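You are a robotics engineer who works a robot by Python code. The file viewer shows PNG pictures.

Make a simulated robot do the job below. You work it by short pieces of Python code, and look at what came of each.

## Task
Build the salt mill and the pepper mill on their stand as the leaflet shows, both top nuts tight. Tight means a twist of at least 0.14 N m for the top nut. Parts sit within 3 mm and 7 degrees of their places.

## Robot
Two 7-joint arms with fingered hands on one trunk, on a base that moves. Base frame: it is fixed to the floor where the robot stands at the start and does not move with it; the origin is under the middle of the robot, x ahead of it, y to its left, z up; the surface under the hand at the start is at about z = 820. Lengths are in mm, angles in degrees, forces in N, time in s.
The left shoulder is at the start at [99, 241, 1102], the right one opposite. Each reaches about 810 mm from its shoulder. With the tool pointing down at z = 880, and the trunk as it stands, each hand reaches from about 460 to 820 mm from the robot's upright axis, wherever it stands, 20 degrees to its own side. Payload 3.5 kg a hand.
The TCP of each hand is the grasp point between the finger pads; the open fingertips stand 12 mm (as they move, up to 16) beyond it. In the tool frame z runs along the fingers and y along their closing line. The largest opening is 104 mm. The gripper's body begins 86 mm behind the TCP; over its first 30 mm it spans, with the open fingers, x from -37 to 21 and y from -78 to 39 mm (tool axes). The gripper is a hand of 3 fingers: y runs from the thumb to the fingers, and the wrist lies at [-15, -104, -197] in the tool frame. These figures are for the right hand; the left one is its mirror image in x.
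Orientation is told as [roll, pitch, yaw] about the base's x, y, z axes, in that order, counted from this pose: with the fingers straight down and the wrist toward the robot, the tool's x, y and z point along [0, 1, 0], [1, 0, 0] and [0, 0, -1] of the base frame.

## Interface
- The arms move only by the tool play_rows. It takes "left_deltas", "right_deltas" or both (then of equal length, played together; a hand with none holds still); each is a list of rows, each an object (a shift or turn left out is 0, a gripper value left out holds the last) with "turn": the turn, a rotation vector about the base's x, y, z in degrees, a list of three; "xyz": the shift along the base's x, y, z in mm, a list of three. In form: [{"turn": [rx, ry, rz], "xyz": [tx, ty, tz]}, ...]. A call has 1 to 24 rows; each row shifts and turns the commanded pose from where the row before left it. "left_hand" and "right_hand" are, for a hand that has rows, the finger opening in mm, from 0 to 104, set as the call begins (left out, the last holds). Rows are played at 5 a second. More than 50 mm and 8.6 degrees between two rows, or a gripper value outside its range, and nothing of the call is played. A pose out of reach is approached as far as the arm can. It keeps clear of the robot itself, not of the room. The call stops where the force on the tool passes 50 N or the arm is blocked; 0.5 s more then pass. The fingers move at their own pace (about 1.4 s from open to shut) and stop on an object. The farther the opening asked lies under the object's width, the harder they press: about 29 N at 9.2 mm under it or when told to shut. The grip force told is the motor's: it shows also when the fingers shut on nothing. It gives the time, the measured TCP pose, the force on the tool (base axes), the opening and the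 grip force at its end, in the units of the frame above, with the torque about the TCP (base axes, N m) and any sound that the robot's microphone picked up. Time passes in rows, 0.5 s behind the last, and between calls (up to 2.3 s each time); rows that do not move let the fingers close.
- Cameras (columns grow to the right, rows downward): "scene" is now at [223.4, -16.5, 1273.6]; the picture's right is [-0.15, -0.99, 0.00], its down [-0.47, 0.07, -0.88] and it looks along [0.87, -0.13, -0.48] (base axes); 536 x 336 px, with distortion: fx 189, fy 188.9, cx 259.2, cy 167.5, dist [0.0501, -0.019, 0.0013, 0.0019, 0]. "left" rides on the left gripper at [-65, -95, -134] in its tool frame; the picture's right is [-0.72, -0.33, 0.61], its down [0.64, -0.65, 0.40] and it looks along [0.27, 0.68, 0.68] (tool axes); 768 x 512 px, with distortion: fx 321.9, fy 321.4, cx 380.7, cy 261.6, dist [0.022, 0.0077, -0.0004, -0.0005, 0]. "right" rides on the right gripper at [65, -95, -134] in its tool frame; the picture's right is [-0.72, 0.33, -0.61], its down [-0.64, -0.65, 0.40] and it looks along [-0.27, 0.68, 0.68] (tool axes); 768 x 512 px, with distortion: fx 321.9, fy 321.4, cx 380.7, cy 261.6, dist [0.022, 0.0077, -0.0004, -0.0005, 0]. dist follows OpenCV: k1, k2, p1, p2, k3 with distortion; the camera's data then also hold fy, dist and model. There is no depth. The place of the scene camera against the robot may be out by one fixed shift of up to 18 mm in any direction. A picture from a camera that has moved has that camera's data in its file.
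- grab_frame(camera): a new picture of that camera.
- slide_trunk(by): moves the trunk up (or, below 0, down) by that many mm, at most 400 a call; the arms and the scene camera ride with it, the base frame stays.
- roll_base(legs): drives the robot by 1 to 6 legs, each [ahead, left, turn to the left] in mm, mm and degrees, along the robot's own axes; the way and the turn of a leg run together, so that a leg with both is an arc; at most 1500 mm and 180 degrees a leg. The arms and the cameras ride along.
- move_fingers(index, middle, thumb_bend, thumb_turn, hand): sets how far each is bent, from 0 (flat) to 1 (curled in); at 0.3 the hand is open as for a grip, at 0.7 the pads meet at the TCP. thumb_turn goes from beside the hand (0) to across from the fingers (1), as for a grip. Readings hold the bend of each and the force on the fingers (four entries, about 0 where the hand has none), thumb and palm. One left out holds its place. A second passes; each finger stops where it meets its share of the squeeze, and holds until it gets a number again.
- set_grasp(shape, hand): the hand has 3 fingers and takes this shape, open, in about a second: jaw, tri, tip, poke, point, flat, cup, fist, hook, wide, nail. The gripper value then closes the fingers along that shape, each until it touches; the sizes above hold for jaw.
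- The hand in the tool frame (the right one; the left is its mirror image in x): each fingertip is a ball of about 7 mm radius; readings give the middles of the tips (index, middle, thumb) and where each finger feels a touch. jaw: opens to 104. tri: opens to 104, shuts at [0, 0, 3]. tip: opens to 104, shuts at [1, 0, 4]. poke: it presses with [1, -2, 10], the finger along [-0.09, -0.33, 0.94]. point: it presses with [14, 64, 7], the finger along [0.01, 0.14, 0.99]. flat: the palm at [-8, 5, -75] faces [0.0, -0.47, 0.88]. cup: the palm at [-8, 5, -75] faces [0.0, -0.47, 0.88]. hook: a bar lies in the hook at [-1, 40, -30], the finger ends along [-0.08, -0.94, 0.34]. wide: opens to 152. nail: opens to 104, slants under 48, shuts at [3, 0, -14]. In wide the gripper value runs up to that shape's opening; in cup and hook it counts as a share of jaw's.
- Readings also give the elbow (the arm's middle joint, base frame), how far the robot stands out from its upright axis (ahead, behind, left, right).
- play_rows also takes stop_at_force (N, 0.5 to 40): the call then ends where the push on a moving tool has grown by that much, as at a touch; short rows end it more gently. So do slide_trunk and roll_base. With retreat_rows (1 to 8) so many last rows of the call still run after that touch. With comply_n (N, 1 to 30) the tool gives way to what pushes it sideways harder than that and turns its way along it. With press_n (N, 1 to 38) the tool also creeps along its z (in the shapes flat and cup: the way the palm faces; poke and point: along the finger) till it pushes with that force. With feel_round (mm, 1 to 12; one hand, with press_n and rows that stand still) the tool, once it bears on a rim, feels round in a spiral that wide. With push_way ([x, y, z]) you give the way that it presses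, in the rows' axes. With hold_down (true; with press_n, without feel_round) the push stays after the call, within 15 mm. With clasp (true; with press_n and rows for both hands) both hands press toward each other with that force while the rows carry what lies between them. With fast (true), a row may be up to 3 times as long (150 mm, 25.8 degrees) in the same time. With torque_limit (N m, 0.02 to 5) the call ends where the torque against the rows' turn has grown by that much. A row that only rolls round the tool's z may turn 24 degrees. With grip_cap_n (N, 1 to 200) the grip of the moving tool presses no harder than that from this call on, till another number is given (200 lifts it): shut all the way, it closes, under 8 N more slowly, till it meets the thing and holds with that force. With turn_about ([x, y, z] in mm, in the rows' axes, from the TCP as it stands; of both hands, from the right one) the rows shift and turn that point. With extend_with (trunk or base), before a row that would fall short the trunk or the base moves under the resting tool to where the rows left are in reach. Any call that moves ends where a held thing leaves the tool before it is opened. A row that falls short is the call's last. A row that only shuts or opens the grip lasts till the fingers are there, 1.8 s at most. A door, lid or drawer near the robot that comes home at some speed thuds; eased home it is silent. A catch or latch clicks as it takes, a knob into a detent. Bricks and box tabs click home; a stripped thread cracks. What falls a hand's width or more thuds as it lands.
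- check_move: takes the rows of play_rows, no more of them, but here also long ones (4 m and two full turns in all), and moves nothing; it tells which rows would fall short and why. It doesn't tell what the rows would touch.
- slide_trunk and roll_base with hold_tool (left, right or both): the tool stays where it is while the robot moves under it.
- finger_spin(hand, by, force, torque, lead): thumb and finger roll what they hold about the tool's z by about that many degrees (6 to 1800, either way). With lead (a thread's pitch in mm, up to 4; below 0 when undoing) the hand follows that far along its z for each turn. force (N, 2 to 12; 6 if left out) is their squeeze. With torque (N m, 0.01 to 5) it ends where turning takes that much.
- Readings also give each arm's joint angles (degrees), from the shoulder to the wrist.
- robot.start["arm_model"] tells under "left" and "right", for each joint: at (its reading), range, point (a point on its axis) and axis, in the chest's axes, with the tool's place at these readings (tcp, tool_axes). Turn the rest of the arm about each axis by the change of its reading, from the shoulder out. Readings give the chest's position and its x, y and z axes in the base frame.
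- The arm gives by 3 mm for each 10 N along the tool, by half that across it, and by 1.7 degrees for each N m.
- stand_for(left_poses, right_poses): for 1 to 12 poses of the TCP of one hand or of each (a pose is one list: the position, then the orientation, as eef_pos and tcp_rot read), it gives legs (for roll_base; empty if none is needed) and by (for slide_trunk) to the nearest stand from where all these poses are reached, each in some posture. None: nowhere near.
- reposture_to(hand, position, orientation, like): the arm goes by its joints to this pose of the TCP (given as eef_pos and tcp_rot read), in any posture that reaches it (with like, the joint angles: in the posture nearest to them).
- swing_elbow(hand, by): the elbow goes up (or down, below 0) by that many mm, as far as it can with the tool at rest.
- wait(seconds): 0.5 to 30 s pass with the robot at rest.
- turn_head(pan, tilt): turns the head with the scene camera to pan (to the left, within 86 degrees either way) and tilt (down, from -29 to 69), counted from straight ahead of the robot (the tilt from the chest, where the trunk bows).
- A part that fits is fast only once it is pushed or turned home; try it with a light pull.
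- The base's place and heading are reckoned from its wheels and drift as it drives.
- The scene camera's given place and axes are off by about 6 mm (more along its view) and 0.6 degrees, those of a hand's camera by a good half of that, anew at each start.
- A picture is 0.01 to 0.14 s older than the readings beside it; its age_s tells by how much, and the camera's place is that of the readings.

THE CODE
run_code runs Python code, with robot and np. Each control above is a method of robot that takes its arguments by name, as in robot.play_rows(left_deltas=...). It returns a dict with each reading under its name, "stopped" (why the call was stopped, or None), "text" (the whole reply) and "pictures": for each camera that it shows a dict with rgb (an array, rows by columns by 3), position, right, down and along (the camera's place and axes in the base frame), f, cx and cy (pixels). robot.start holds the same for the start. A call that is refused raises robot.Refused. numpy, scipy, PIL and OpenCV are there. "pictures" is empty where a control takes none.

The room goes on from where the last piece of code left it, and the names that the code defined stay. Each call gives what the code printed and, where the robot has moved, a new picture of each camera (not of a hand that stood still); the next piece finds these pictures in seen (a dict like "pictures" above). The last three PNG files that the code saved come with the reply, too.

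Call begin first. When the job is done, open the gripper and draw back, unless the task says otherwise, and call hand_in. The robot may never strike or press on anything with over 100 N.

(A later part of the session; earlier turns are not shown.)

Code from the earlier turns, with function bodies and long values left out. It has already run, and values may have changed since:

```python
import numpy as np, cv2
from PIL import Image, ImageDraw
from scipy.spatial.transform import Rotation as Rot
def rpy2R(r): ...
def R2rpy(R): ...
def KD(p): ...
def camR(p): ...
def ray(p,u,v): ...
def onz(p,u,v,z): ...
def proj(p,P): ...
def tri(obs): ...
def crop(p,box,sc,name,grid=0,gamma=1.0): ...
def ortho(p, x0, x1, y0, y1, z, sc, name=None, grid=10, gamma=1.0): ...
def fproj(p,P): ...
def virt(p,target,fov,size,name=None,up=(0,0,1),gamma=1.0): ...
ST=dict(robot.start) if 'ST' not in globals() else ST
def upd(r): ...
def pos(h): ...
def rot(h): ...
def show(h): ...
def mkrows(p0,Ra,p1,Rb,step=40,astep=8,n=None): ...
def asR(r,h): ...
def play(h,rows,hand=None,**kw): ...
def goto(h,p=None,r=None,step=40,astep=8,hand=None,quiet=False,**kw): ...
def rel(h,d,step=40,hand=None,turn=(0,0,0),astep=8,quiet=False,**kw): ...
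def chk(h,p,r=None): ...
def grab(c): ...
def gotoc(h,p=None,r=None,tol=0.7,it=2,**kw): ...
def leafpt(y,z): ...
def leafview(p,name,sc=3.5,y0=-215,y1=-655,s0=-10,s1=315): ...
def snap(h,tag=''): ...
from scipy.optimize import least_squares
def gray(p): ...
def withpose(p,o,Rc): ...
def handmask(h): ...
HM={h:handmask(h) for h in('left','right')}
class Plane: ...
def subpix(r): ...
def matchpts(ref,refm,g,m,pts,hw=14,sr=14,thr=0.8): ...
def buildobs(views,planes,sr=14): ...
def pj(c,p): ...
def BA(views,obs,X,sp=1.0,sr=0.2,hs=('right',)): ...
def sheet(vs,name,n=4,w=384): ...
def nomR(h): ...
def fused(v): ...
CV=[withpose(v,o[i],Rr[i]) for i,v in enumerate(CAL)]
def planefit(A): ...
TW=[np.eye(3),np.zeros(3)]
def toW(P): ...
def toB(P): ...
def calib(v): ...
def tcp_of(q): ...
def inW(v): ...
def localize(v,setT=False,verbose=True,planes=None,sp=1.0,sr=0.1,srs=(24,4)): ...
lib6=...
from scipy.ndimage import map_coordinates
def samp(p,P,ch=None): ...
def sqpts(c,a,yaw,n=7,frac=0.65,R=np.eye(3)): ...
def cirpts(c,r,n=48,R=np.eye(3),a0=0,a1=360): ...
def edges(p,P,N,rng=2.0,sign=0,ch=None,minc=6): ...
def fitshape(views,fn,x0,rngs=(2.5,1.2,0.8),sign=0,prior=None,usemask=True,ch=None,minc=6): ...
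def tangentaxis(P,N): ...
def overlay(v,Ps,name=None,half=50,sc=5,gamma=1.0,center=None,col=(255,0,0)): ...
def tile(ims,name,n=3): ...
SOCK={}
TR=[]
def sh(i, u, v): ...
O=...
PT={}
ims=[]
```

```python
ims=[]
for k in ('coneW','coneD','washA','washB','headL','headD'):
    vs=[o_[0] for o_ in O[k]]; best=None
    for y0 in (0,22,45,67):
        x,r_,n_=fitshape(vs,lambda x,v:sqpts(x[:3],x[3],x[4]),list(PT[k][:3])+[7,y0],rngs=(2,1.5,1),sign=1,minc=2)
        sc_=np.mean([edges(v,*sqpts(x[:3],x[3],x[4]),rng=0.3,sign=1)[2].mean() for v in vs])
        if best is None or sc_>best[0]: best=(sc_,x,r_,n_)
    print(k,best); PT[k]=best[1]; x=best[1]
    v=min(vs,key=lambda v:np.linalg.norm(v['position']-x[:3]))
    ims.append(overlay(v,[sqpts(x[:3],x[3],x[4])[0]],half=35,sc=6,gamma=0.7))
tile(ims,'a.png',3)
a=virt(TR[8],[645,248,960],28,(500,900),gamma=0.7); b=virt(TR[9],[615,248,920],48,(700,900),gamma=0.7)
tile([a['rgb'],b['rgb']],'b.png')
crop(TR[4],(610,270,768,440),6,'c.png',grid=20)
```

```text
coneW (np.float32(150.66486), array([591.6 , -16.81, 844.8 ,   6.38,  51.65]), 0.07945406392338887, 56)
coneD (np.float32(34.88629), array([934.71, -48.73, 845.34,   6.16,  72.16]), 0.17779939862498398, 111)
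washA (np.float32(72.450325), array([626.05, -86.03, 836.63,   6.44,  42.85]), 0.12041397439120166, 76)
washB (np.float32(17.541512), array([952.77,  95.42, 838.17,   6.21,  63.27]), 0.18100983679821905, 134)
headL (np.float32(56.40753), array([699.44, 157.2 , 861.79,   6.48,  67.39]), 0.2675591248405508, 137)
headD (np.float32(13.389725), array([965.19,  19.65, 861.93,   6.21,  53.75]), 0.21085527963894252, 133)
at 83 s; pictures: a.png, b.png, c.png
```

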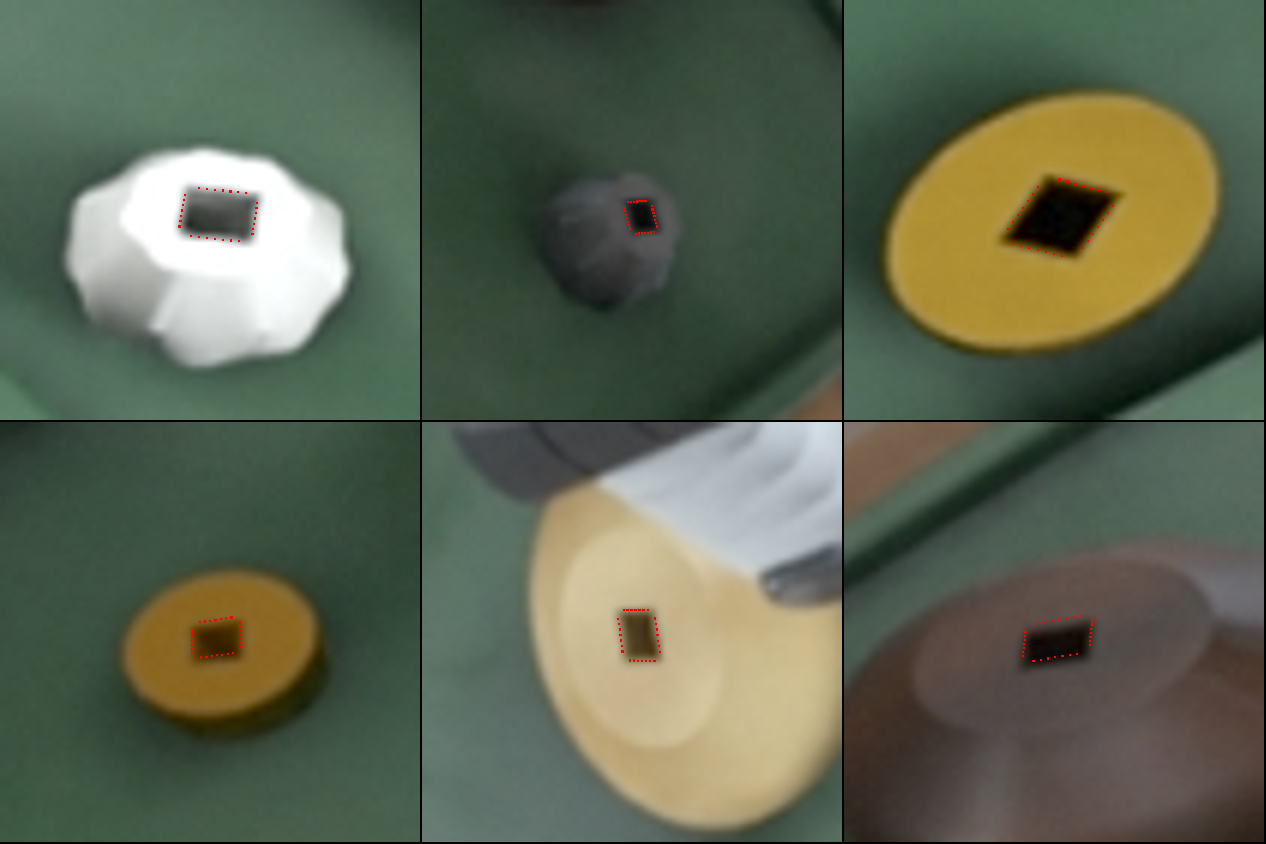

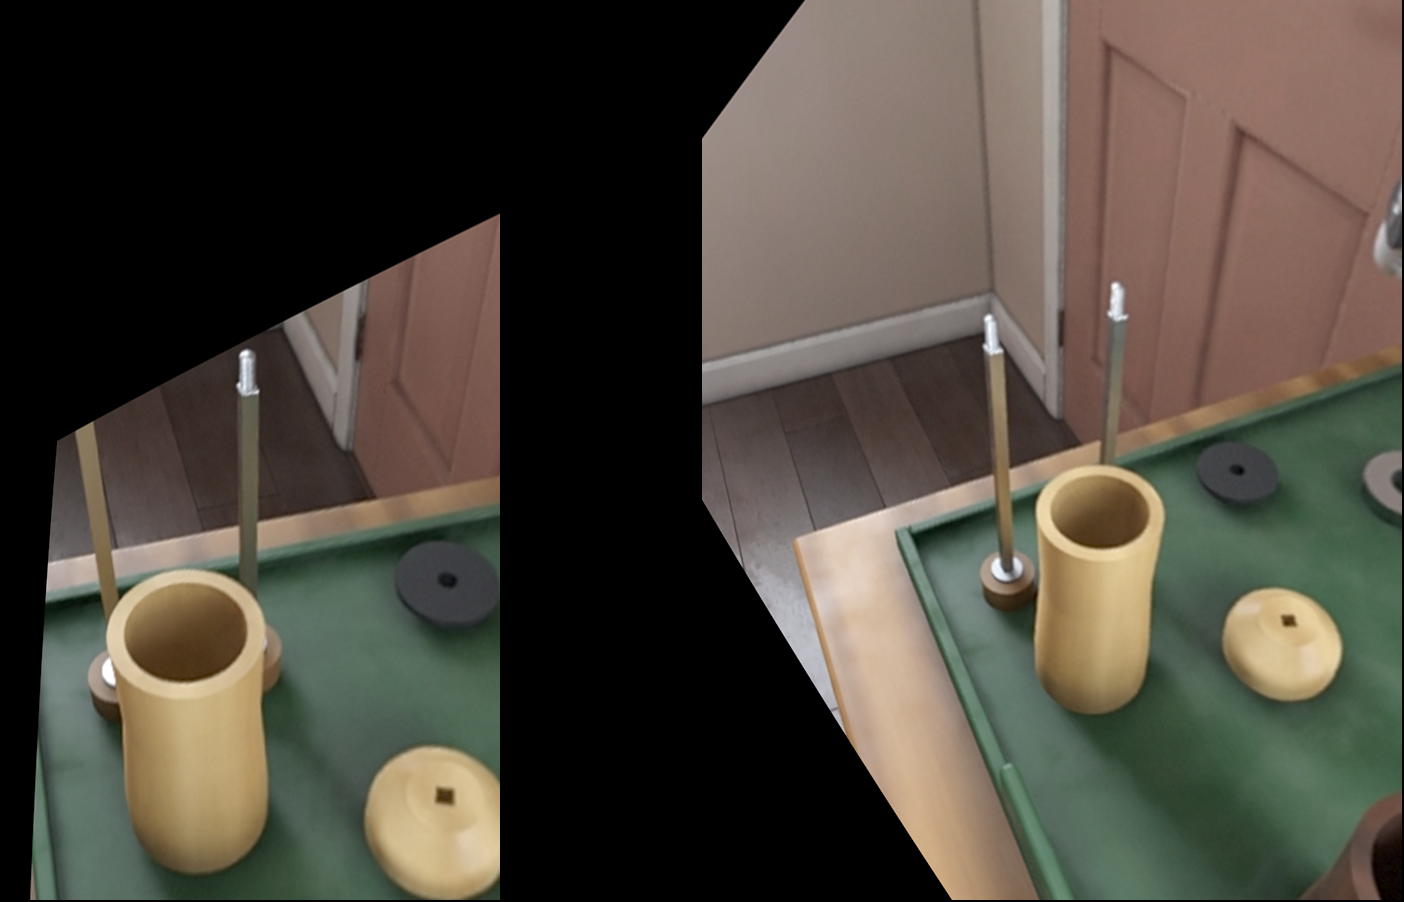

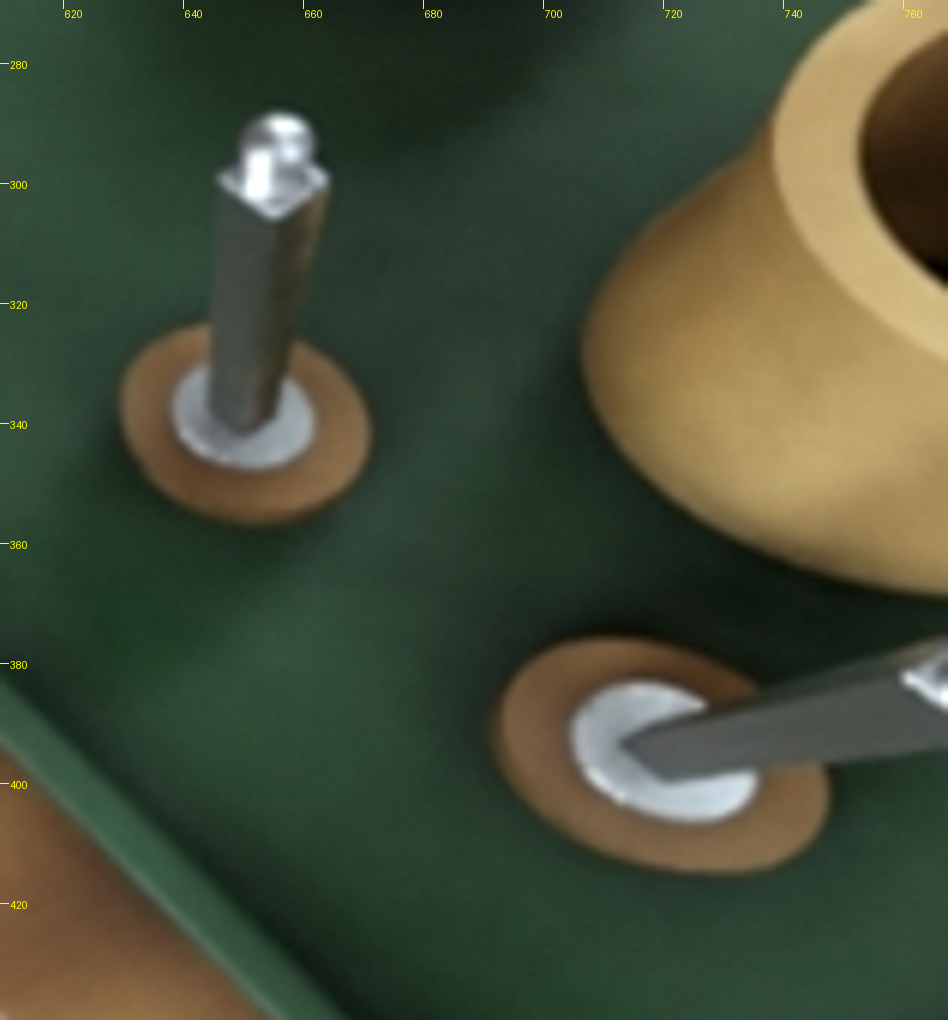

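```python
goto('right',[640,-120,1040],[0,0,20],quiet=True)
FT={}
Z=dict(xyz=[0,0,0])
for shp in ('tip','nail','tri','jaw'):
    upd(robot.set_grasp(shape=shp,hand='right'))
    for w in (80,65,54,48,38,24,14,6):
        upd(robot.play_rows(right_deltas=[Z],right_hand=w))
        FT[shp,w]=np.array(ST['right_fingertips']); print(shp,w,ST['right_grip_width'],ST['right_fingertips'],ST['right_bend'])
    if shp in('nail','tip','tri'): FT[shp,'img']=grab('right')
FT['jaw','img']=grab('right')
tile([crop(FT[k,'img'],(270,200,500,400),3,None) for k in ('tip','nail','tri','jaw')],'a.png',2)
```

```text
tip 80 72.0 [[0.8, 36.5, 5.1], [-9.1, -3.7, -48.6], [1.1, -37.9, 4.6]] [0.47, 0.94, 0.41, 0.99]
tip 65 65.5 [[-0.8, 39.7, 3.2], [-8.9, -4.2, -47.7], [0.4, -39.5, 2.2]] [0.45, 0.93, 0.45, 1.0]
tip 54 53.2 [[0.2, 33.8, 4.3], [-8.9, -4.2, -47.7], [-0.1, -34.8, 1.9]] [0.49, 0.93, 0.5, 1.0]
tip 48 47.4 [[-0.1, 29.9, 3.6], [-8.9, -4.2, -47.7], [0.6, -30.9, 2.4]] [0.52, 0.93, 0.51, 1.0]
tip 38 35.9 [[0.3, 25.6, 4.1], [-8.9, -4.2, -47.7], [0.3, -26.5, 2.8]] [0.55, 0.93, 0.57, 1.0]
tip 24 24.3 [[1.3, 14.9, 2.7], [-9.4, -5.0, -48.3], [0.5, -15.3, 2.5]] [0.65, 0.94, 0.61, 1.0]
tip 14 14.3 [[-0.6, 14.8, 4.5], [-8.7, -3.9, -46.8], [0.2, -14.2, 2.8]] [0.63, 0.93, 0.65, 1.0]
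tip 6 3.3 [[0.5, 10.4, 4.1], [-8.7, -3.9, -46.8], [-0.3, -11.5, 3.4]] [0.67, 0.93, 0.69, 1.0]
nail 80 75.0 [[-0.4, 34.8, 4.7], [-9.6, -3.8, -50.0], [-0.4, -39.2, 3.5]] [0.47, 0.94, 0.4, 1.0]
nail 65 67.2 [[-0.6, 33.4, -1.8], [-8.2, -4.2, -47.4], [0.9, -36.3, 1.4]] [0.51, 0.94, 0.43, 1.0]
nail 54 54.8 [[-0.1, 33.5, -8.7], [-9.5, -5.0, -46.6], [-0.7, -33.7, -9.6]] [0.55, 0.93, 0.38, 1.0]
nail 48 47.3 [[1.0, 31.0, -13.8], [-9.5, -5.0, -46.6], [0.9, -30.8, -14.9]] [0.61, 0.93, 0.38, 1.0]
nail 38 37.5 [[2.3, 24.5, -13.6], [-9.5, -5.0, -46.6], [1.7, -26.1, -15.0]] [0.67, 0.93, 0.45, 1.0]
nail 24 24.1 [[3.7, 19.2, -13.8], [-9.5, -5.0, -46.6], [1.9, -19.6, -14.8]] [0.71, 0.93, 0.5, 1.0]
nail 14 13.0 [[2.9, 12.3, -14.0], [-9.5, -5.0, -46.6], [2.7, -13.7, -15.5]] [0.73, 0.93, 0.5, 1.0]
nail 6 6.1 [[2.4, 10.0, -13.9], [-9.2, -4.0, -48.0], [2.2, -10.5, -14.8]] [0.74, 0.93, 0.5, 1.0]
tri 80 80.4 [[8.5, 46.3, 3.9], [-9.9, 46.5, 4.4], [-0.3, -47.1, 3.0]] [0.39, 0.39, 0.4, 0.99]
tri 65 65.3 [[8.1, 40.3, 4.4], [-8.7, 39.1, 4.3], [0.2, -40.3, 2.1]] [0.45, 0.45, 0.45, 0.99]
tri 54 49.8 [[8.4, 32.8, 4.0], [-8.8, 31.7, 3.5], [-0.2, -31.2, 3.3]] [0.5, 0.51, 0.51, 1.0]
tri 48 47.6 [[8.9, 31.0, 3.2], [-9.4, 30.9, 3.6], [-0.2, -31.2, 3.3]] [0.51, 0.52, 0.52, 1.0]
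tri 38 38.1 [[9.2, 25.7, 3.6], [-8.7, 25.4, 3.7], [0.4, -25.5, 2.7]] [0.55, 0.56, 0.55, 1.0]
tri 24 24.5 [[8.6, 16.5, 2.7], [-8.6, 18.6, 4.4], [-0.2, -18.6, 2.1]] [0.63, 0.61, 0.6, 1.0]
tri 14 13.3 [[7.3, 13.7, 4.1], [-8.6, 13.9, 3.9], [-0.5, -14.5, 3.3]] [0.64, 0.65, 0.65, 1.0]
tri 6 6.6 [[9.7, 8.6, 4.1], [-9.4, 10.5, 2.8], [0.1, -10.8, 2.4]] [0.68, 0.68, 0.67, 1.0]
jaw 80 82.9 [[5.8, 47.3, 4.2], [-11.3, 46.6, 4.0], [0.4, -47.1, 3.5]] [0.39, 0.39, 0.38, 0.99]
jaw 65 64.5 [[5.4, 38.7, 4.0], [-10.5, 40.5, 4.4], [0.1, -40.8, 2.8]] [0.46, 0.45, 0.45, 0.99]
jaw 54 53.3 [[6.5, 34.0, 4.1], [-11.1, 33.9, 4.5], [-0.5, -33.9, 2.3]] [0.49, 0.5, 0.5, 1.0]
jaw 48 47.0 [[6.0, 30.7, 4.6], [-10.5, 30.8, 4.3], [0.0, -31.8, 3.2]] [0.52, 0.52, 0.52, 1.0]
jaw 38 36.7 [[5.6, 24.8, 4.5], [-11.2, 25.7, 3.7], [0.0, -25.5, 2.6]] [0.57, 0.55, 0.56, 1.0]
jaw 24 23.4 [[5.4, 19.0, 4.0], [-10.8, 19.0, 4.2], [-0.6, -19.0, 3.3]] [0.61, 0.61, 0.61, 1.0]
jaw 14 13.3 [[6.0, 12.8, 3.5], [-11.2, 13.7, 3.4], [0.3, -13.6, 3.3]] [0.66, 0.65, 0.66, 1.0]
jaw 6 5.3 [[5.0, 7.0, 2.9], [-11.0, 8.7, 3.1], [0.1, -5.3, 0.7]] [0.7, 0.69, 0.73, 1.0]
at 124 s; pictures: scene, right, a.png
```

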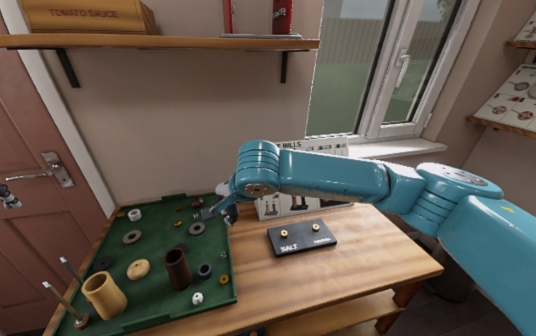

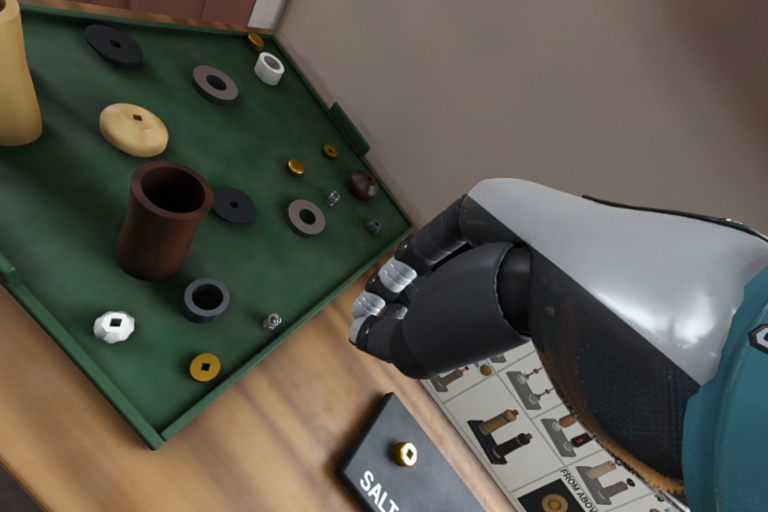

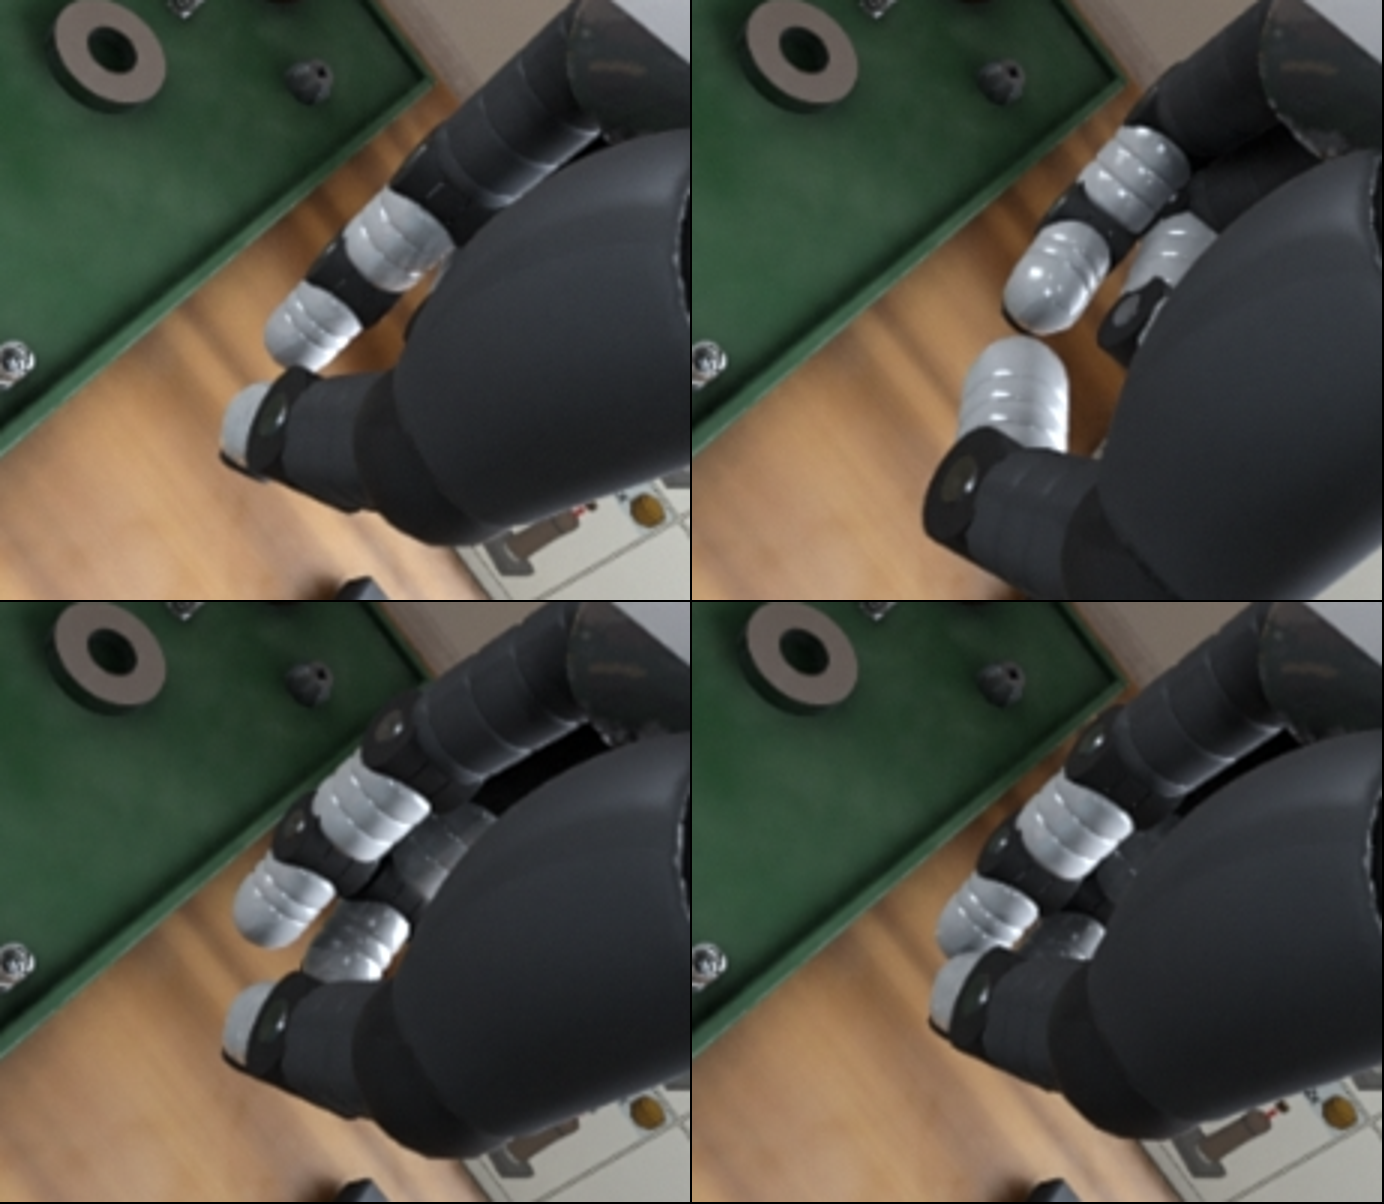

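```python
lib7 = r'''
OBST={}
def handspheres(h,w):
    S=[]; y=w/2+7
    for x in (-9,8.7):
        S+=[(x,y,3.5,7.5),(x,y+3,-8,8.5),(x,max(y+7,25),-22,9.5),(x,max(y+6,35),-40,10),(x,max(y*.6+10,35),-60,11),(x,30,-80,13)]
    S+=[(0,-y,3,7.5),(0,-y-2,-9,9),(0,-max(y+1,18),-24,11),(0,-max(y*.8,25),-45,16),(0,-40,-70,22)]
    for yy in (-55,-20,15): S+=[(-8,yy,-105,30)]
    S+=[(-12,-70,-145,48),(-15,-104,-197,55),(65,-95,-140,28),(35,-85,-150,20)]
    S=np.array(S,float)
    if h=='left': S[:,0]*=-1
    return S
def clear(h,P,R,w,skip=(),top=3):
    S=handspheres(h,w); C=np.array(P,float)+S[:,:3]@asR(R,h).T; out=[]
    for k,(x,y,r,zt) in OBST.items():
        if k in skip: continue
        dh=np.maximum(np.hypot(C[:,0]-x,C[:,1]-y)-r,0); dz=np.maximum(C[:,2]-zt,0)
        d=np.hypot(dh,dz)-S[:,3]; out.append((round(float(d.min()),1),k,int(d.argmin())))
    return sorted(out)[:top]
def look(h,tag=''):
    return calib(snap(h,tag))
def goest(h,q,P,R=None,**kw):
    p0,Ra=tcp_of(q); Rb=Ra if R is None else asR(R,h)
    step=kw.pop('step',40); astep=kw.pop('astep',8); hand=kw.pop('hand',None)
    return play(h,mkrows(p0,Ra,P,Rb,step,astep),hand,**kw)
def grip(h,w,cap=None,n=1):
    kw={} if cap is None else dict(grip_cap_n=cap)
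    r=upd(robot.play_rows(**{h+'_deltas':[dict(xyz=[0,0,0])]*n,h+'_hand':w},**kw))
    print('grip',ST[h+'_grip_width'],'gf',ST[h+'_gripper_force'],'ff',ST[h+'_finger forces'],'F',ST[h+'_force'],ST[h+'_fingertips']); return r
def extra(r):
    return [l for l in r['text'].split('\n') if not l.startswith(('left_','right_','t:','trunk tr','robot x','stands out','chest','head pan')) or 'touch' in l or 'mean' in l]
def ringfn(x,v):
    a,b=cirpts(x[:3],x[3],24),cirpts(x[:3],x[4]); return np.vstack([a[0],b[0]]),np.vstack([a[1],b[1]])
'''
open('lib7.py','w').write(lib7); exec(lib7)
for k,r_ in dict(ringA=27,ringB=27,coneW=12,coneD=12,grW=19,grD=19,washA=12,washB=12,discA=24,discB=24,headL=26,headD=26,nutA=12,nutB=12,sprA=7,sprB=7,bodyD=28,bodyL=28).items():
    OBST[k]=(PT[k][0],PT[k][1],r_,PT[k][2]+1)
OBST['shaftA']=(643,247.4,5,1004); 
X_,r_=tri([(TR[9],232,175),(TR[4],760+12,378)]); print(X_,r_)
print(tri([(TR[9],167,278),(TR[4],720,395)]), onz(TR[4],650,339,847))
OBST['shaftB']=(585,245,5,1004)
for yaw in (0,15,30,45,60): print(yaw,clear('right',[826,6.4,841],[0,0,yaw],68,skip=('ringA',)),chk('right',[826,6.4,841],[0,0,yaw])[:150])
```

```text
[ 589.45  245.63 1001.79] [1.04, 1.04]
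(array([588.93, 243.44, 847.4 ]), [1.43, 1.43]) [642.17 247.52 847.  ]
0 [(4.8, 'sprB', 7), (27.8, 'discA', 13), (45.0, 'nutA', 7)] right hand would fall short: row 7, 8 (row 7: joint 2 at its end (1 is at the shoulder); short by 36.0 mm and 2.0 degrees; the last pose is in reach w
15 [(5.6, 'sprB', 1), (30.3, 'bodyD', 22), (33.6, 'nutA', 7)] right hand would fall short: row 7, 8 (row 7: joint 2 at its end (1 is at the shoulder); short by 31.0 mm and 1.0 degrees; the last pose is in reach w
30 [(6.2, 'sprB', 1), (23.9, 'nutA', 7), (26.4, 'bodyD', 22)] right hand would fall short: row 7, 8 (row 7: joint 2 at its end (1 is at the shoulder); short by 32.0 mm and 1.0 degrees; the last pose is in reach w
45 [(14.3, 'sprB', 1), (18.0, 'nutA', 7), (37.1, 'bodyD', 22)] right hand would fall short: row 7, 8 (row 7: the arm is stretched; short by 38.0 mm and 3.0 degrees; the last pose is in reach with the trunk moved b
60 [(18.0, 'nutA', 7), (25.4, 'sprB', 1), (59.0, 'bodyD', 22)] right hand would fall short: row 6, 7, 8 (row 6: the arm is stretched; short by 11.0 mm and 1.0 degrees; the last pose is in reach with the trunk move
at 124 s; pictures: scene
```

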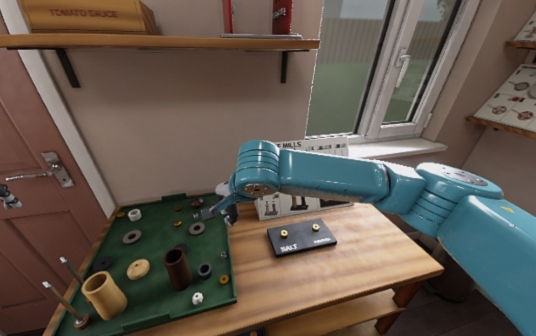

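```python
goto('right',[600,-400,1050],[0,0,0],quiet=True)
print(ST['chest position'],ST['chest axes'],ST['stands out'],ST['robot x, y, heading'])
upd(robot.turn_head(pan=0,tilt=69)); a=grab('scene'); crop(a,(0,0,536,336),2.5,'a.png',grid=50,gamma=0.7)
print(a['position'])
upd(robot.turn_head(pan=-10,tilt=40))
print(robot.stand_for(right_poses=[[826,6,841,0,0,45],[734,-295,850,0,0,0]]))
```

```text
[173.8, -103.3, 1229.1] [[0.994, -0.0046, -0.1091], [0.0046, 1.0, -0.0001], [0.1091, -0.0004, 0.994]] [625.0, 240.0, 576.0, 586.0] [135.2, -104.8, -0.3]
[ 259.  -104.5 1336.3]
{'stopped': None, 'text': 'legs: [[75.0, 75.0, 0.0]]\nby: -200.0', 'legs': [[75.0, 75.0, 0.0]], 'by': -200.0, 'pictures': {}}
at 129 s; pictures: scene, right, a.png
```

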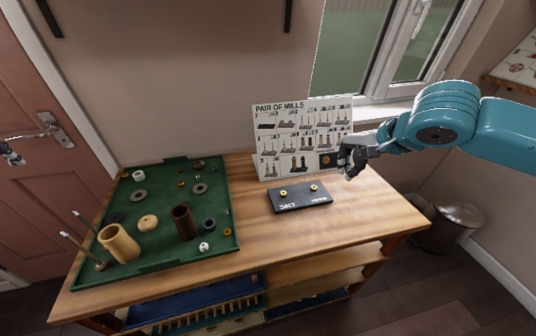

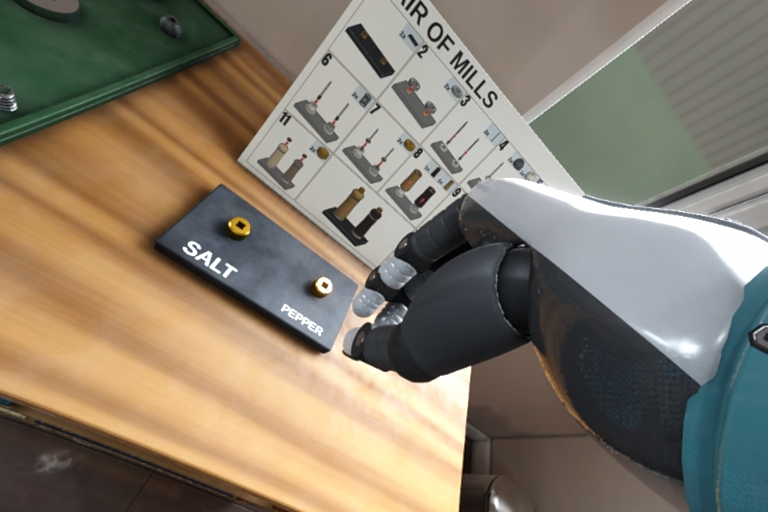

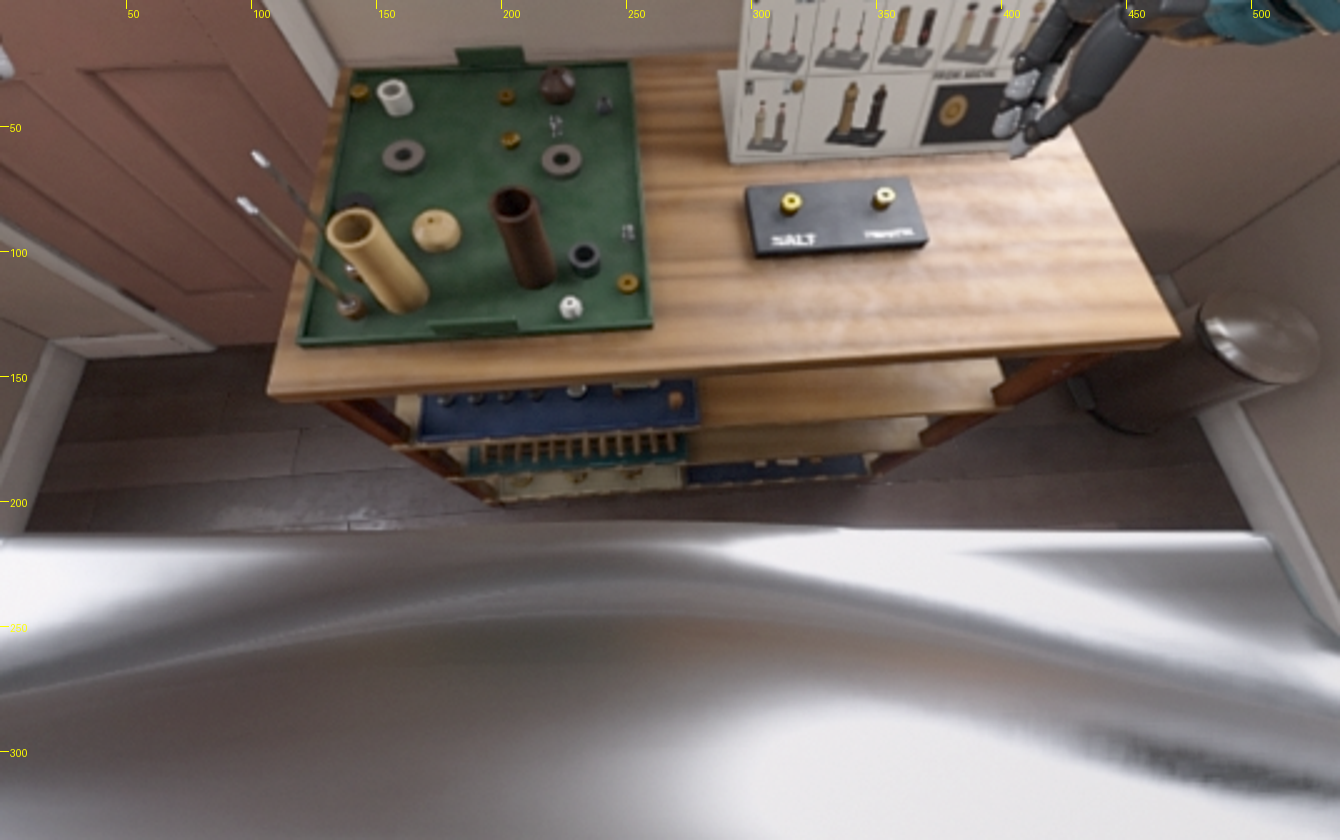

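```python
print(chk('right',[540,-420,1040],[0,0,75]))
goto('right',[540,-420,1040],[0,0,75]); q=look('right')
ortho(q,-200,700,-600,400,250,1.0,'a.png',grid=100,gamma=0.6)
```

```text
every row is in reach
right fingertips at the last pose, as now bent (base frame): [[536.0, -411.0, 1035.0], [552.0, -415.0, 1035.0], [536.0, -433.0, 1036.0]]
right t 130.9 pos [540.7, -421.8, 1039.1] rot [-0.2, -0.6, 75.3] F [0.2, -0.4, -0.3] T [0.01, -0.02, -0.02] w 4.8 gf 0.1 J [76.5, 79.6, -66.4, 109.7, 116.0, -69.4, -50.2]
at 131 s; pictures: scene, right, a.png
```

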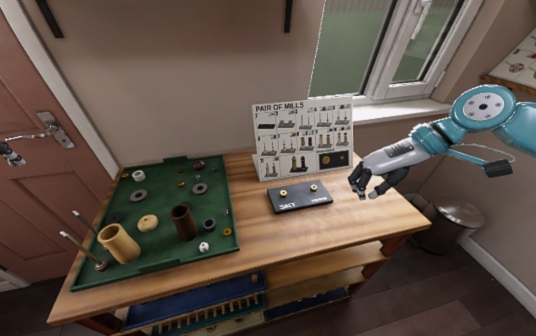

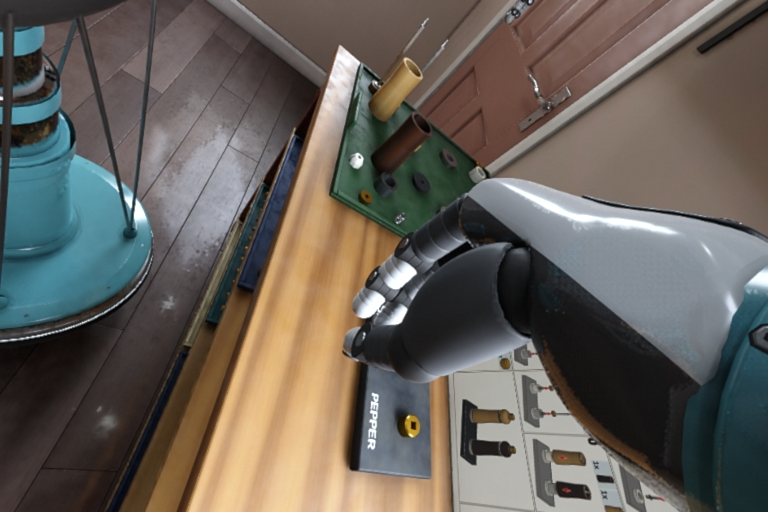

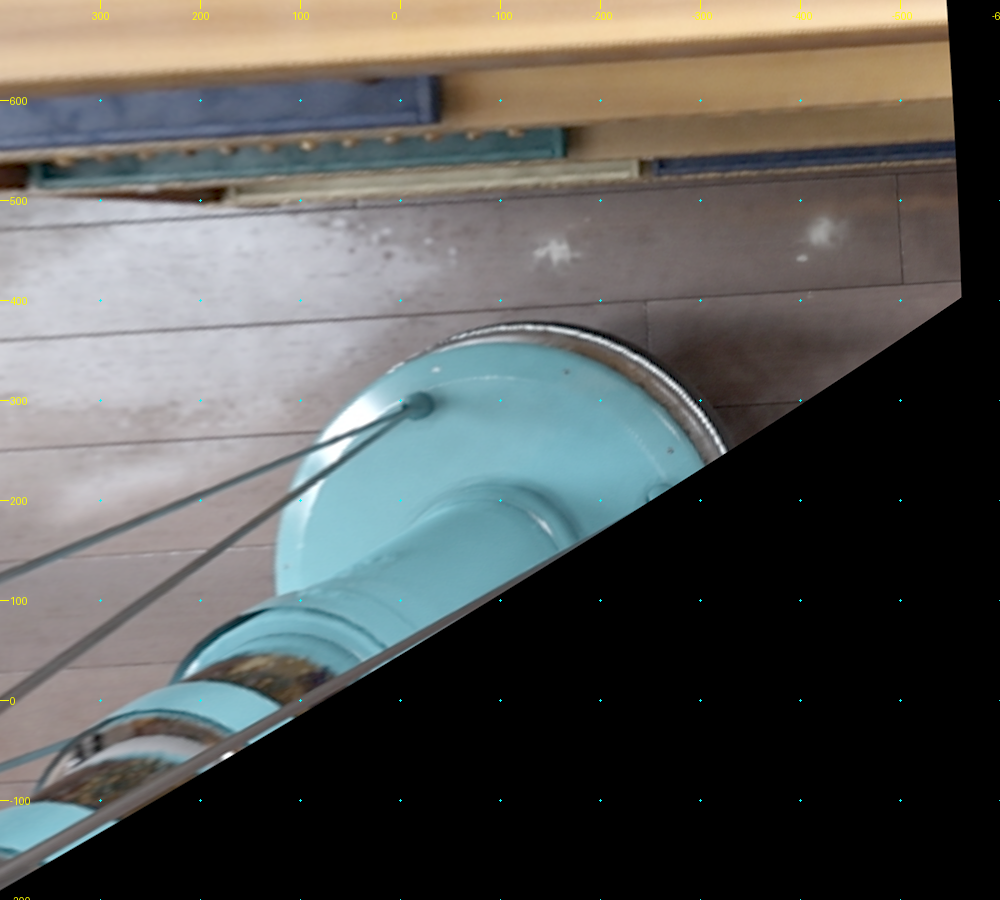

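```python
goto('right',[560,-400,1060],[0,0,10],quiet=True)
goto('left',[600,300,1120],[0,0,-15],quiet=True)
upd(robot.roll_base(legs=[[80,80,0]])); upd(robot.slide_trunk(by=-40)); print(ST['robot x, y, heading'],ST['chest position'])
upd(robot.set_grasp(shape='tri',hand='right'))
q=localize(snap('right'),setT=True,sp=4,sr=1); print(TW)
P=toB([826.2,6.4,841]); print(P,chk('right',P,[0,0,50]))
```

```text
[215.3, -24.3, -0.0] [266.0, -23.0, 1188.8]
loc right n 96 med 0.05 d [-1.44 -1.86  0.11 -0.04  0.01 -0.07]
[array([[ 1.,  0.,  0.],
       [-0.,  1., -0.],
       [-0.,  0.,  1.]]), array([-1.14, -1.33,  0.13])]
[827.33   8.69 840.87] every row is in reach
right fingertips at the last pose, as now bent (base frame): [[857.0, 58.0, 838.0], [871.0, 47.0, 837.0], [788.0, -39.0, 840.0]]
at 141 s; pictures: scene, right, left
```

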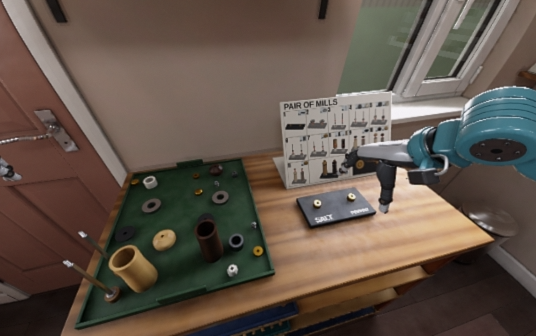

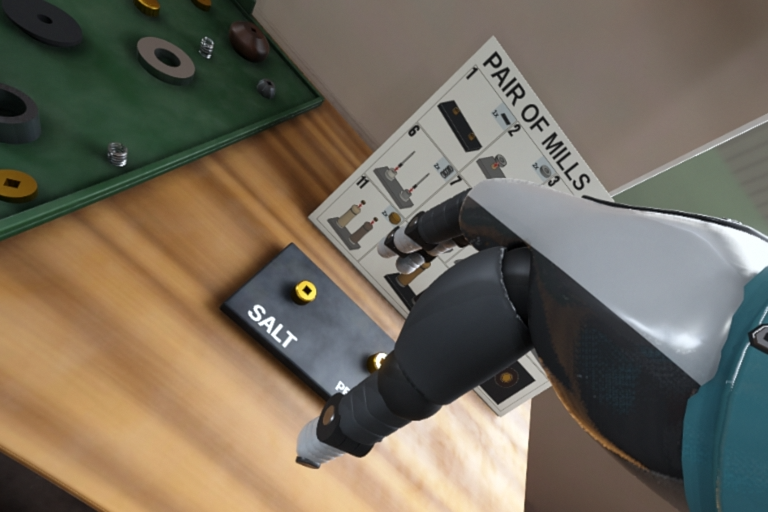

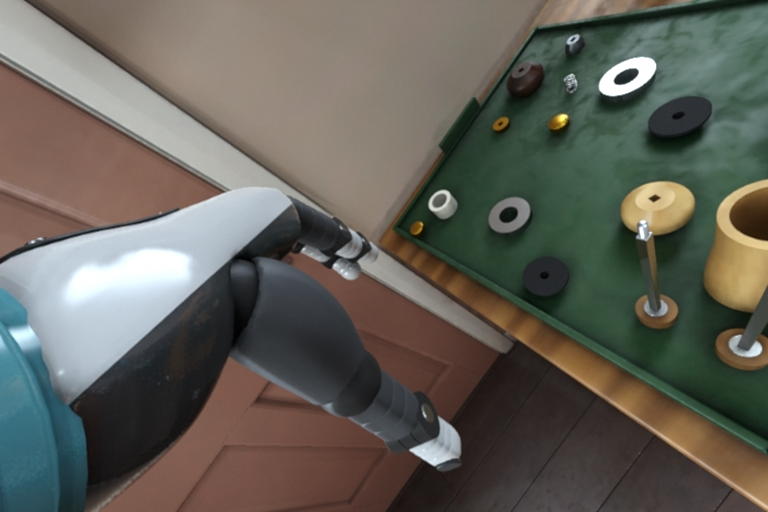

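```python
goto('right',[760,-150,1010],[0,0,35],hand=72,quiet=True)
goto('right',P+[0,0,110],[0,0,50],quiet=True)
goto('right',P+[0,0,40],[0,0,50]); q=look('right'); print(ST['right_elbow'])
x,r_,n_=fitshape([q],ringfn,list(P)+[12.25,27.05],prior=[5,5,.3,.1,.05],minc=2); print(x,r_,n_,tcp_of(q)[0])
overlay(q,[ringfn(x,0)[0]],'a.png',half=90,sc=4,gamma=0.7)
```

```text
right t 148.0 pos [826.6, 9.6, 881.0] rot [-0.3, -0.2, 49.9] F [-0.5, -0.4, -0.7] T [0.04, 0.03, -0.02] w 72.4 gf 0.0 J [70.6, 4.7, -60.1, 60.8, 55.2, -60.5, -4.7]
[560.0, -265.1, 1059.2]
[827.04   8.   840.72  12.39  26.99] 0.06315331198634634 42 [826.58   8.02 880.79]
at 148 s; pictures: scene, right, a.png
```

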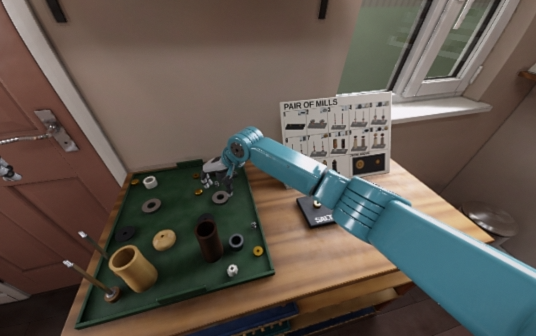

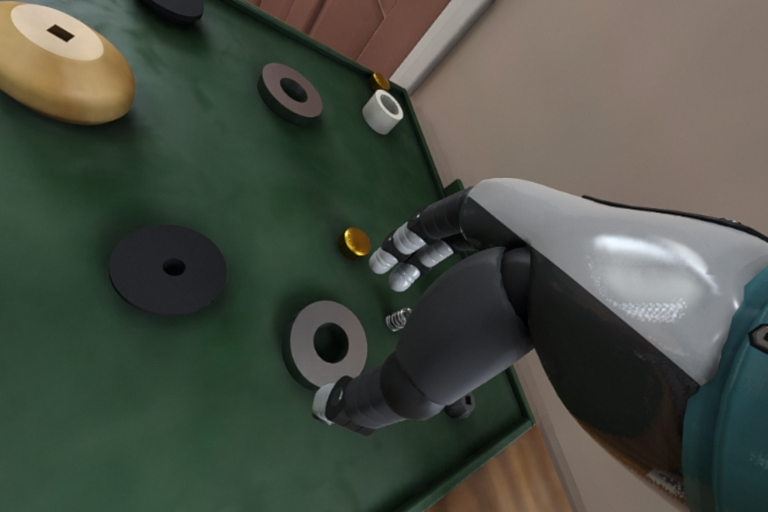

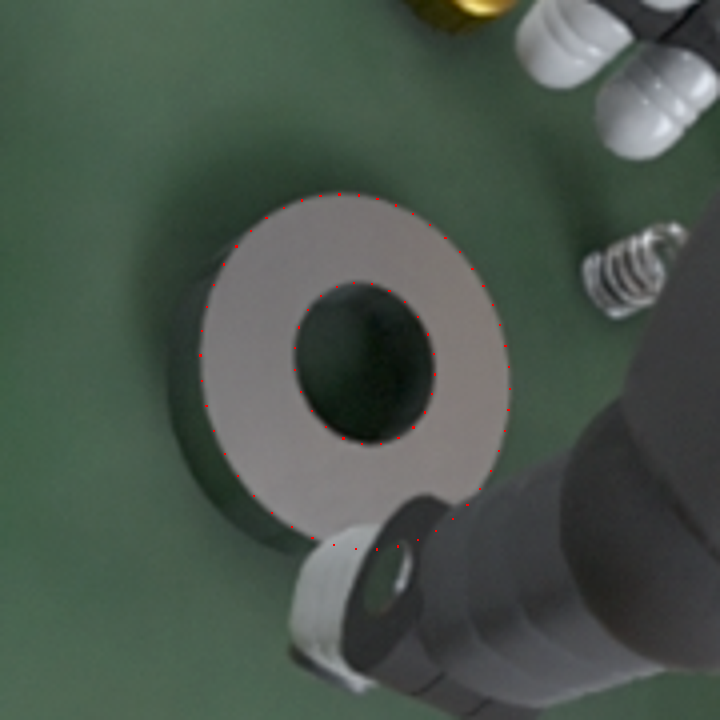

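```python
RA=x.copy()
xb,r_,n_=fitshape([q],lambda z,v:cirpts(np.r_[RA[:2],z[0]],27,20,a0=150,a1=230),[829],rngs=(3,1.5),minc=1); print('floor',xb,r_,n_)
goest('right',q,[RA[0],RA[1],848],[0,0,50],step=15); show('right')
r=rel('right',[0,0,-12],step=1.5,stop_at_force=2.5); print(extra(r))
q=look('right'); print(tcp_of(q)[0],ST['right_force'],ST['right_finger forces'])
```

```text
floor [829.06] 0.11691538595188787 19
right t 149.5 pos [825.8, 9.4, 849.4] rot [0.1, 0.1, 50.4] F [0.1, -0.1, -0.1] T [-0.01, 0.0, -0.02] w 72.4 gf 0.0 J [68.2, 3.4, -60.5, 56.6, 55.1, -56.9, -7.8]
STOPPED: stopped in row 8 (right hand): the force on the tool changed by as much as was asked; the commanded pose now lies on the row's line, as far along as the tool got
right t 151.8 pos [825.9, 8.4, 839.2] rot [0.0, 0.0, 50.3] F [-1.1, 0.0, 1.2] T [0.0, -0.04, 0.02] w 72.1 gf 0.1 J [67.5, 3.2, -60.5, 55.6, 55.0, -55.8, -8.6]
['right_touch: [-, [-12.1, 43.6, 11.8], -]', "right joints allow a turn about the tool's z of: [90.0, -20.0]", "stopped in row 8 (right hand): the force on the tool changed by as much as was asked; the commanded pose now lies on the row's line, as far along as the tool got"]
[825.4    7.34 840.35] [0.5, 0.8, 1.4] [0.1, 1.5, 0.1, 0.0, 0.0, 0.1]
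at 152 s; pictures: scene, right
```

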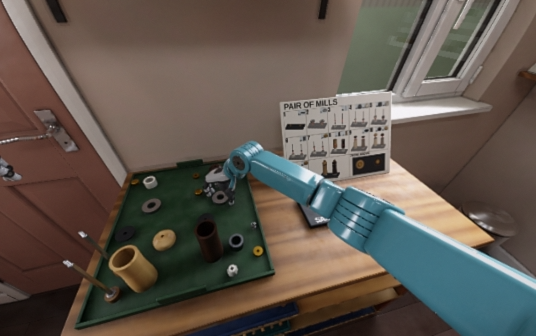

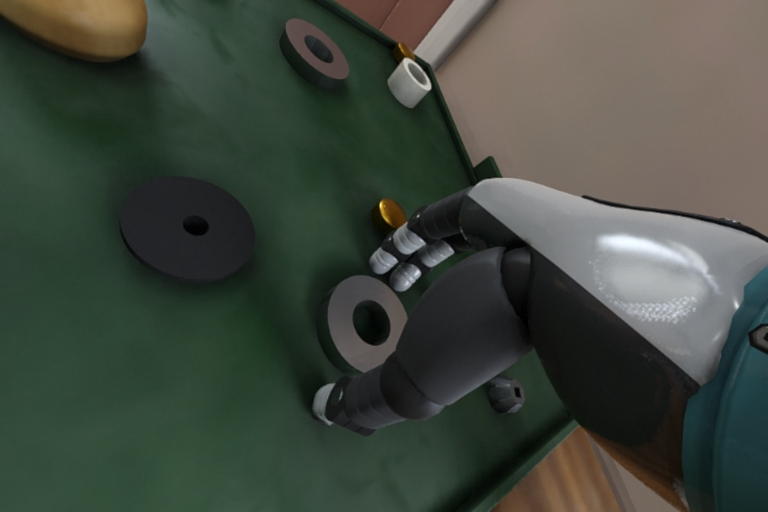

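```python
rel('right',[0.7,0.4,1.0]); grip('right',0,cap=14,n=2)
rel('right',[0,0,32],step=8); q=look('right')
lib8 = r'''
def tilt(a,b): return Rot.from_rotvec([a,b,0],degrees=True).as_matrix()
def ringfnT(x,v):
    R=tilt(x[5],x[6]); a,b=cirpts(x[:3],x[3],32,R),cirpts(x[:3],x[4],64,R); return np.vstack([a[0],b[0]]),np.vstack([a[1],b[1]])
def intool(q,P):
    p0,Rt=tcp_of(q); return Rt.T@(np.array(P[:3])-p0)
'''
exec(lib8)
p0,Rt=tcp_of(q)
x,r_,n_=fitshape([q],ringfnT,list(p0+[0,0,-0.5])+[12.39,27.0,0,0],prior=[5,5,5,.03,.03,5,5],minc=2,usemask=False); print(x,r_,n_,intool(q,x))
overlay(q,[ringfnT(x,0)[0]],'a.png',half=80,sc=4,gamma=0.7)
```

```text
right t 152.7 pos [826.9, 6.5, 840.3] rot [0.0, 0.0, 50.3] F [-0.6, 0.0, 1.4] T [0.02, -0.04, -0.05] w 72.6 gf 0.0 J [67.6, 3.1, -60.4, 55.3, 55.1, -55.8, -8.8]
grip 45.7 gf 14.4 ff [7.3, 7.0, 0.1, 0.0, 14.0, 0.0] F [-0.4, 0.4, -0.3] [[8.0, 28.2, 4.1], [-8.9, 29.3, 4.0], [0.7, -32.7, 2.9]]
right t 155.8 pos [828.3, 9.7, 873.1] rot [0.1, 0.1, 50.3] F [1.0, 0.0, -0.6] T [0.01, 0.0, -0.01] w 44.6 gf 14.6 J [70.0, 3.6, -59.4, 58.6, 55.2, -59.9, -6.5]
[827.04   8.06 873.72  12.44  26.99  -1.31  -0.22] 0.13505185331468897 70 [-0.61 -1.87 -0.35]
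at 156 s; pictures: scene, right, a.png
```

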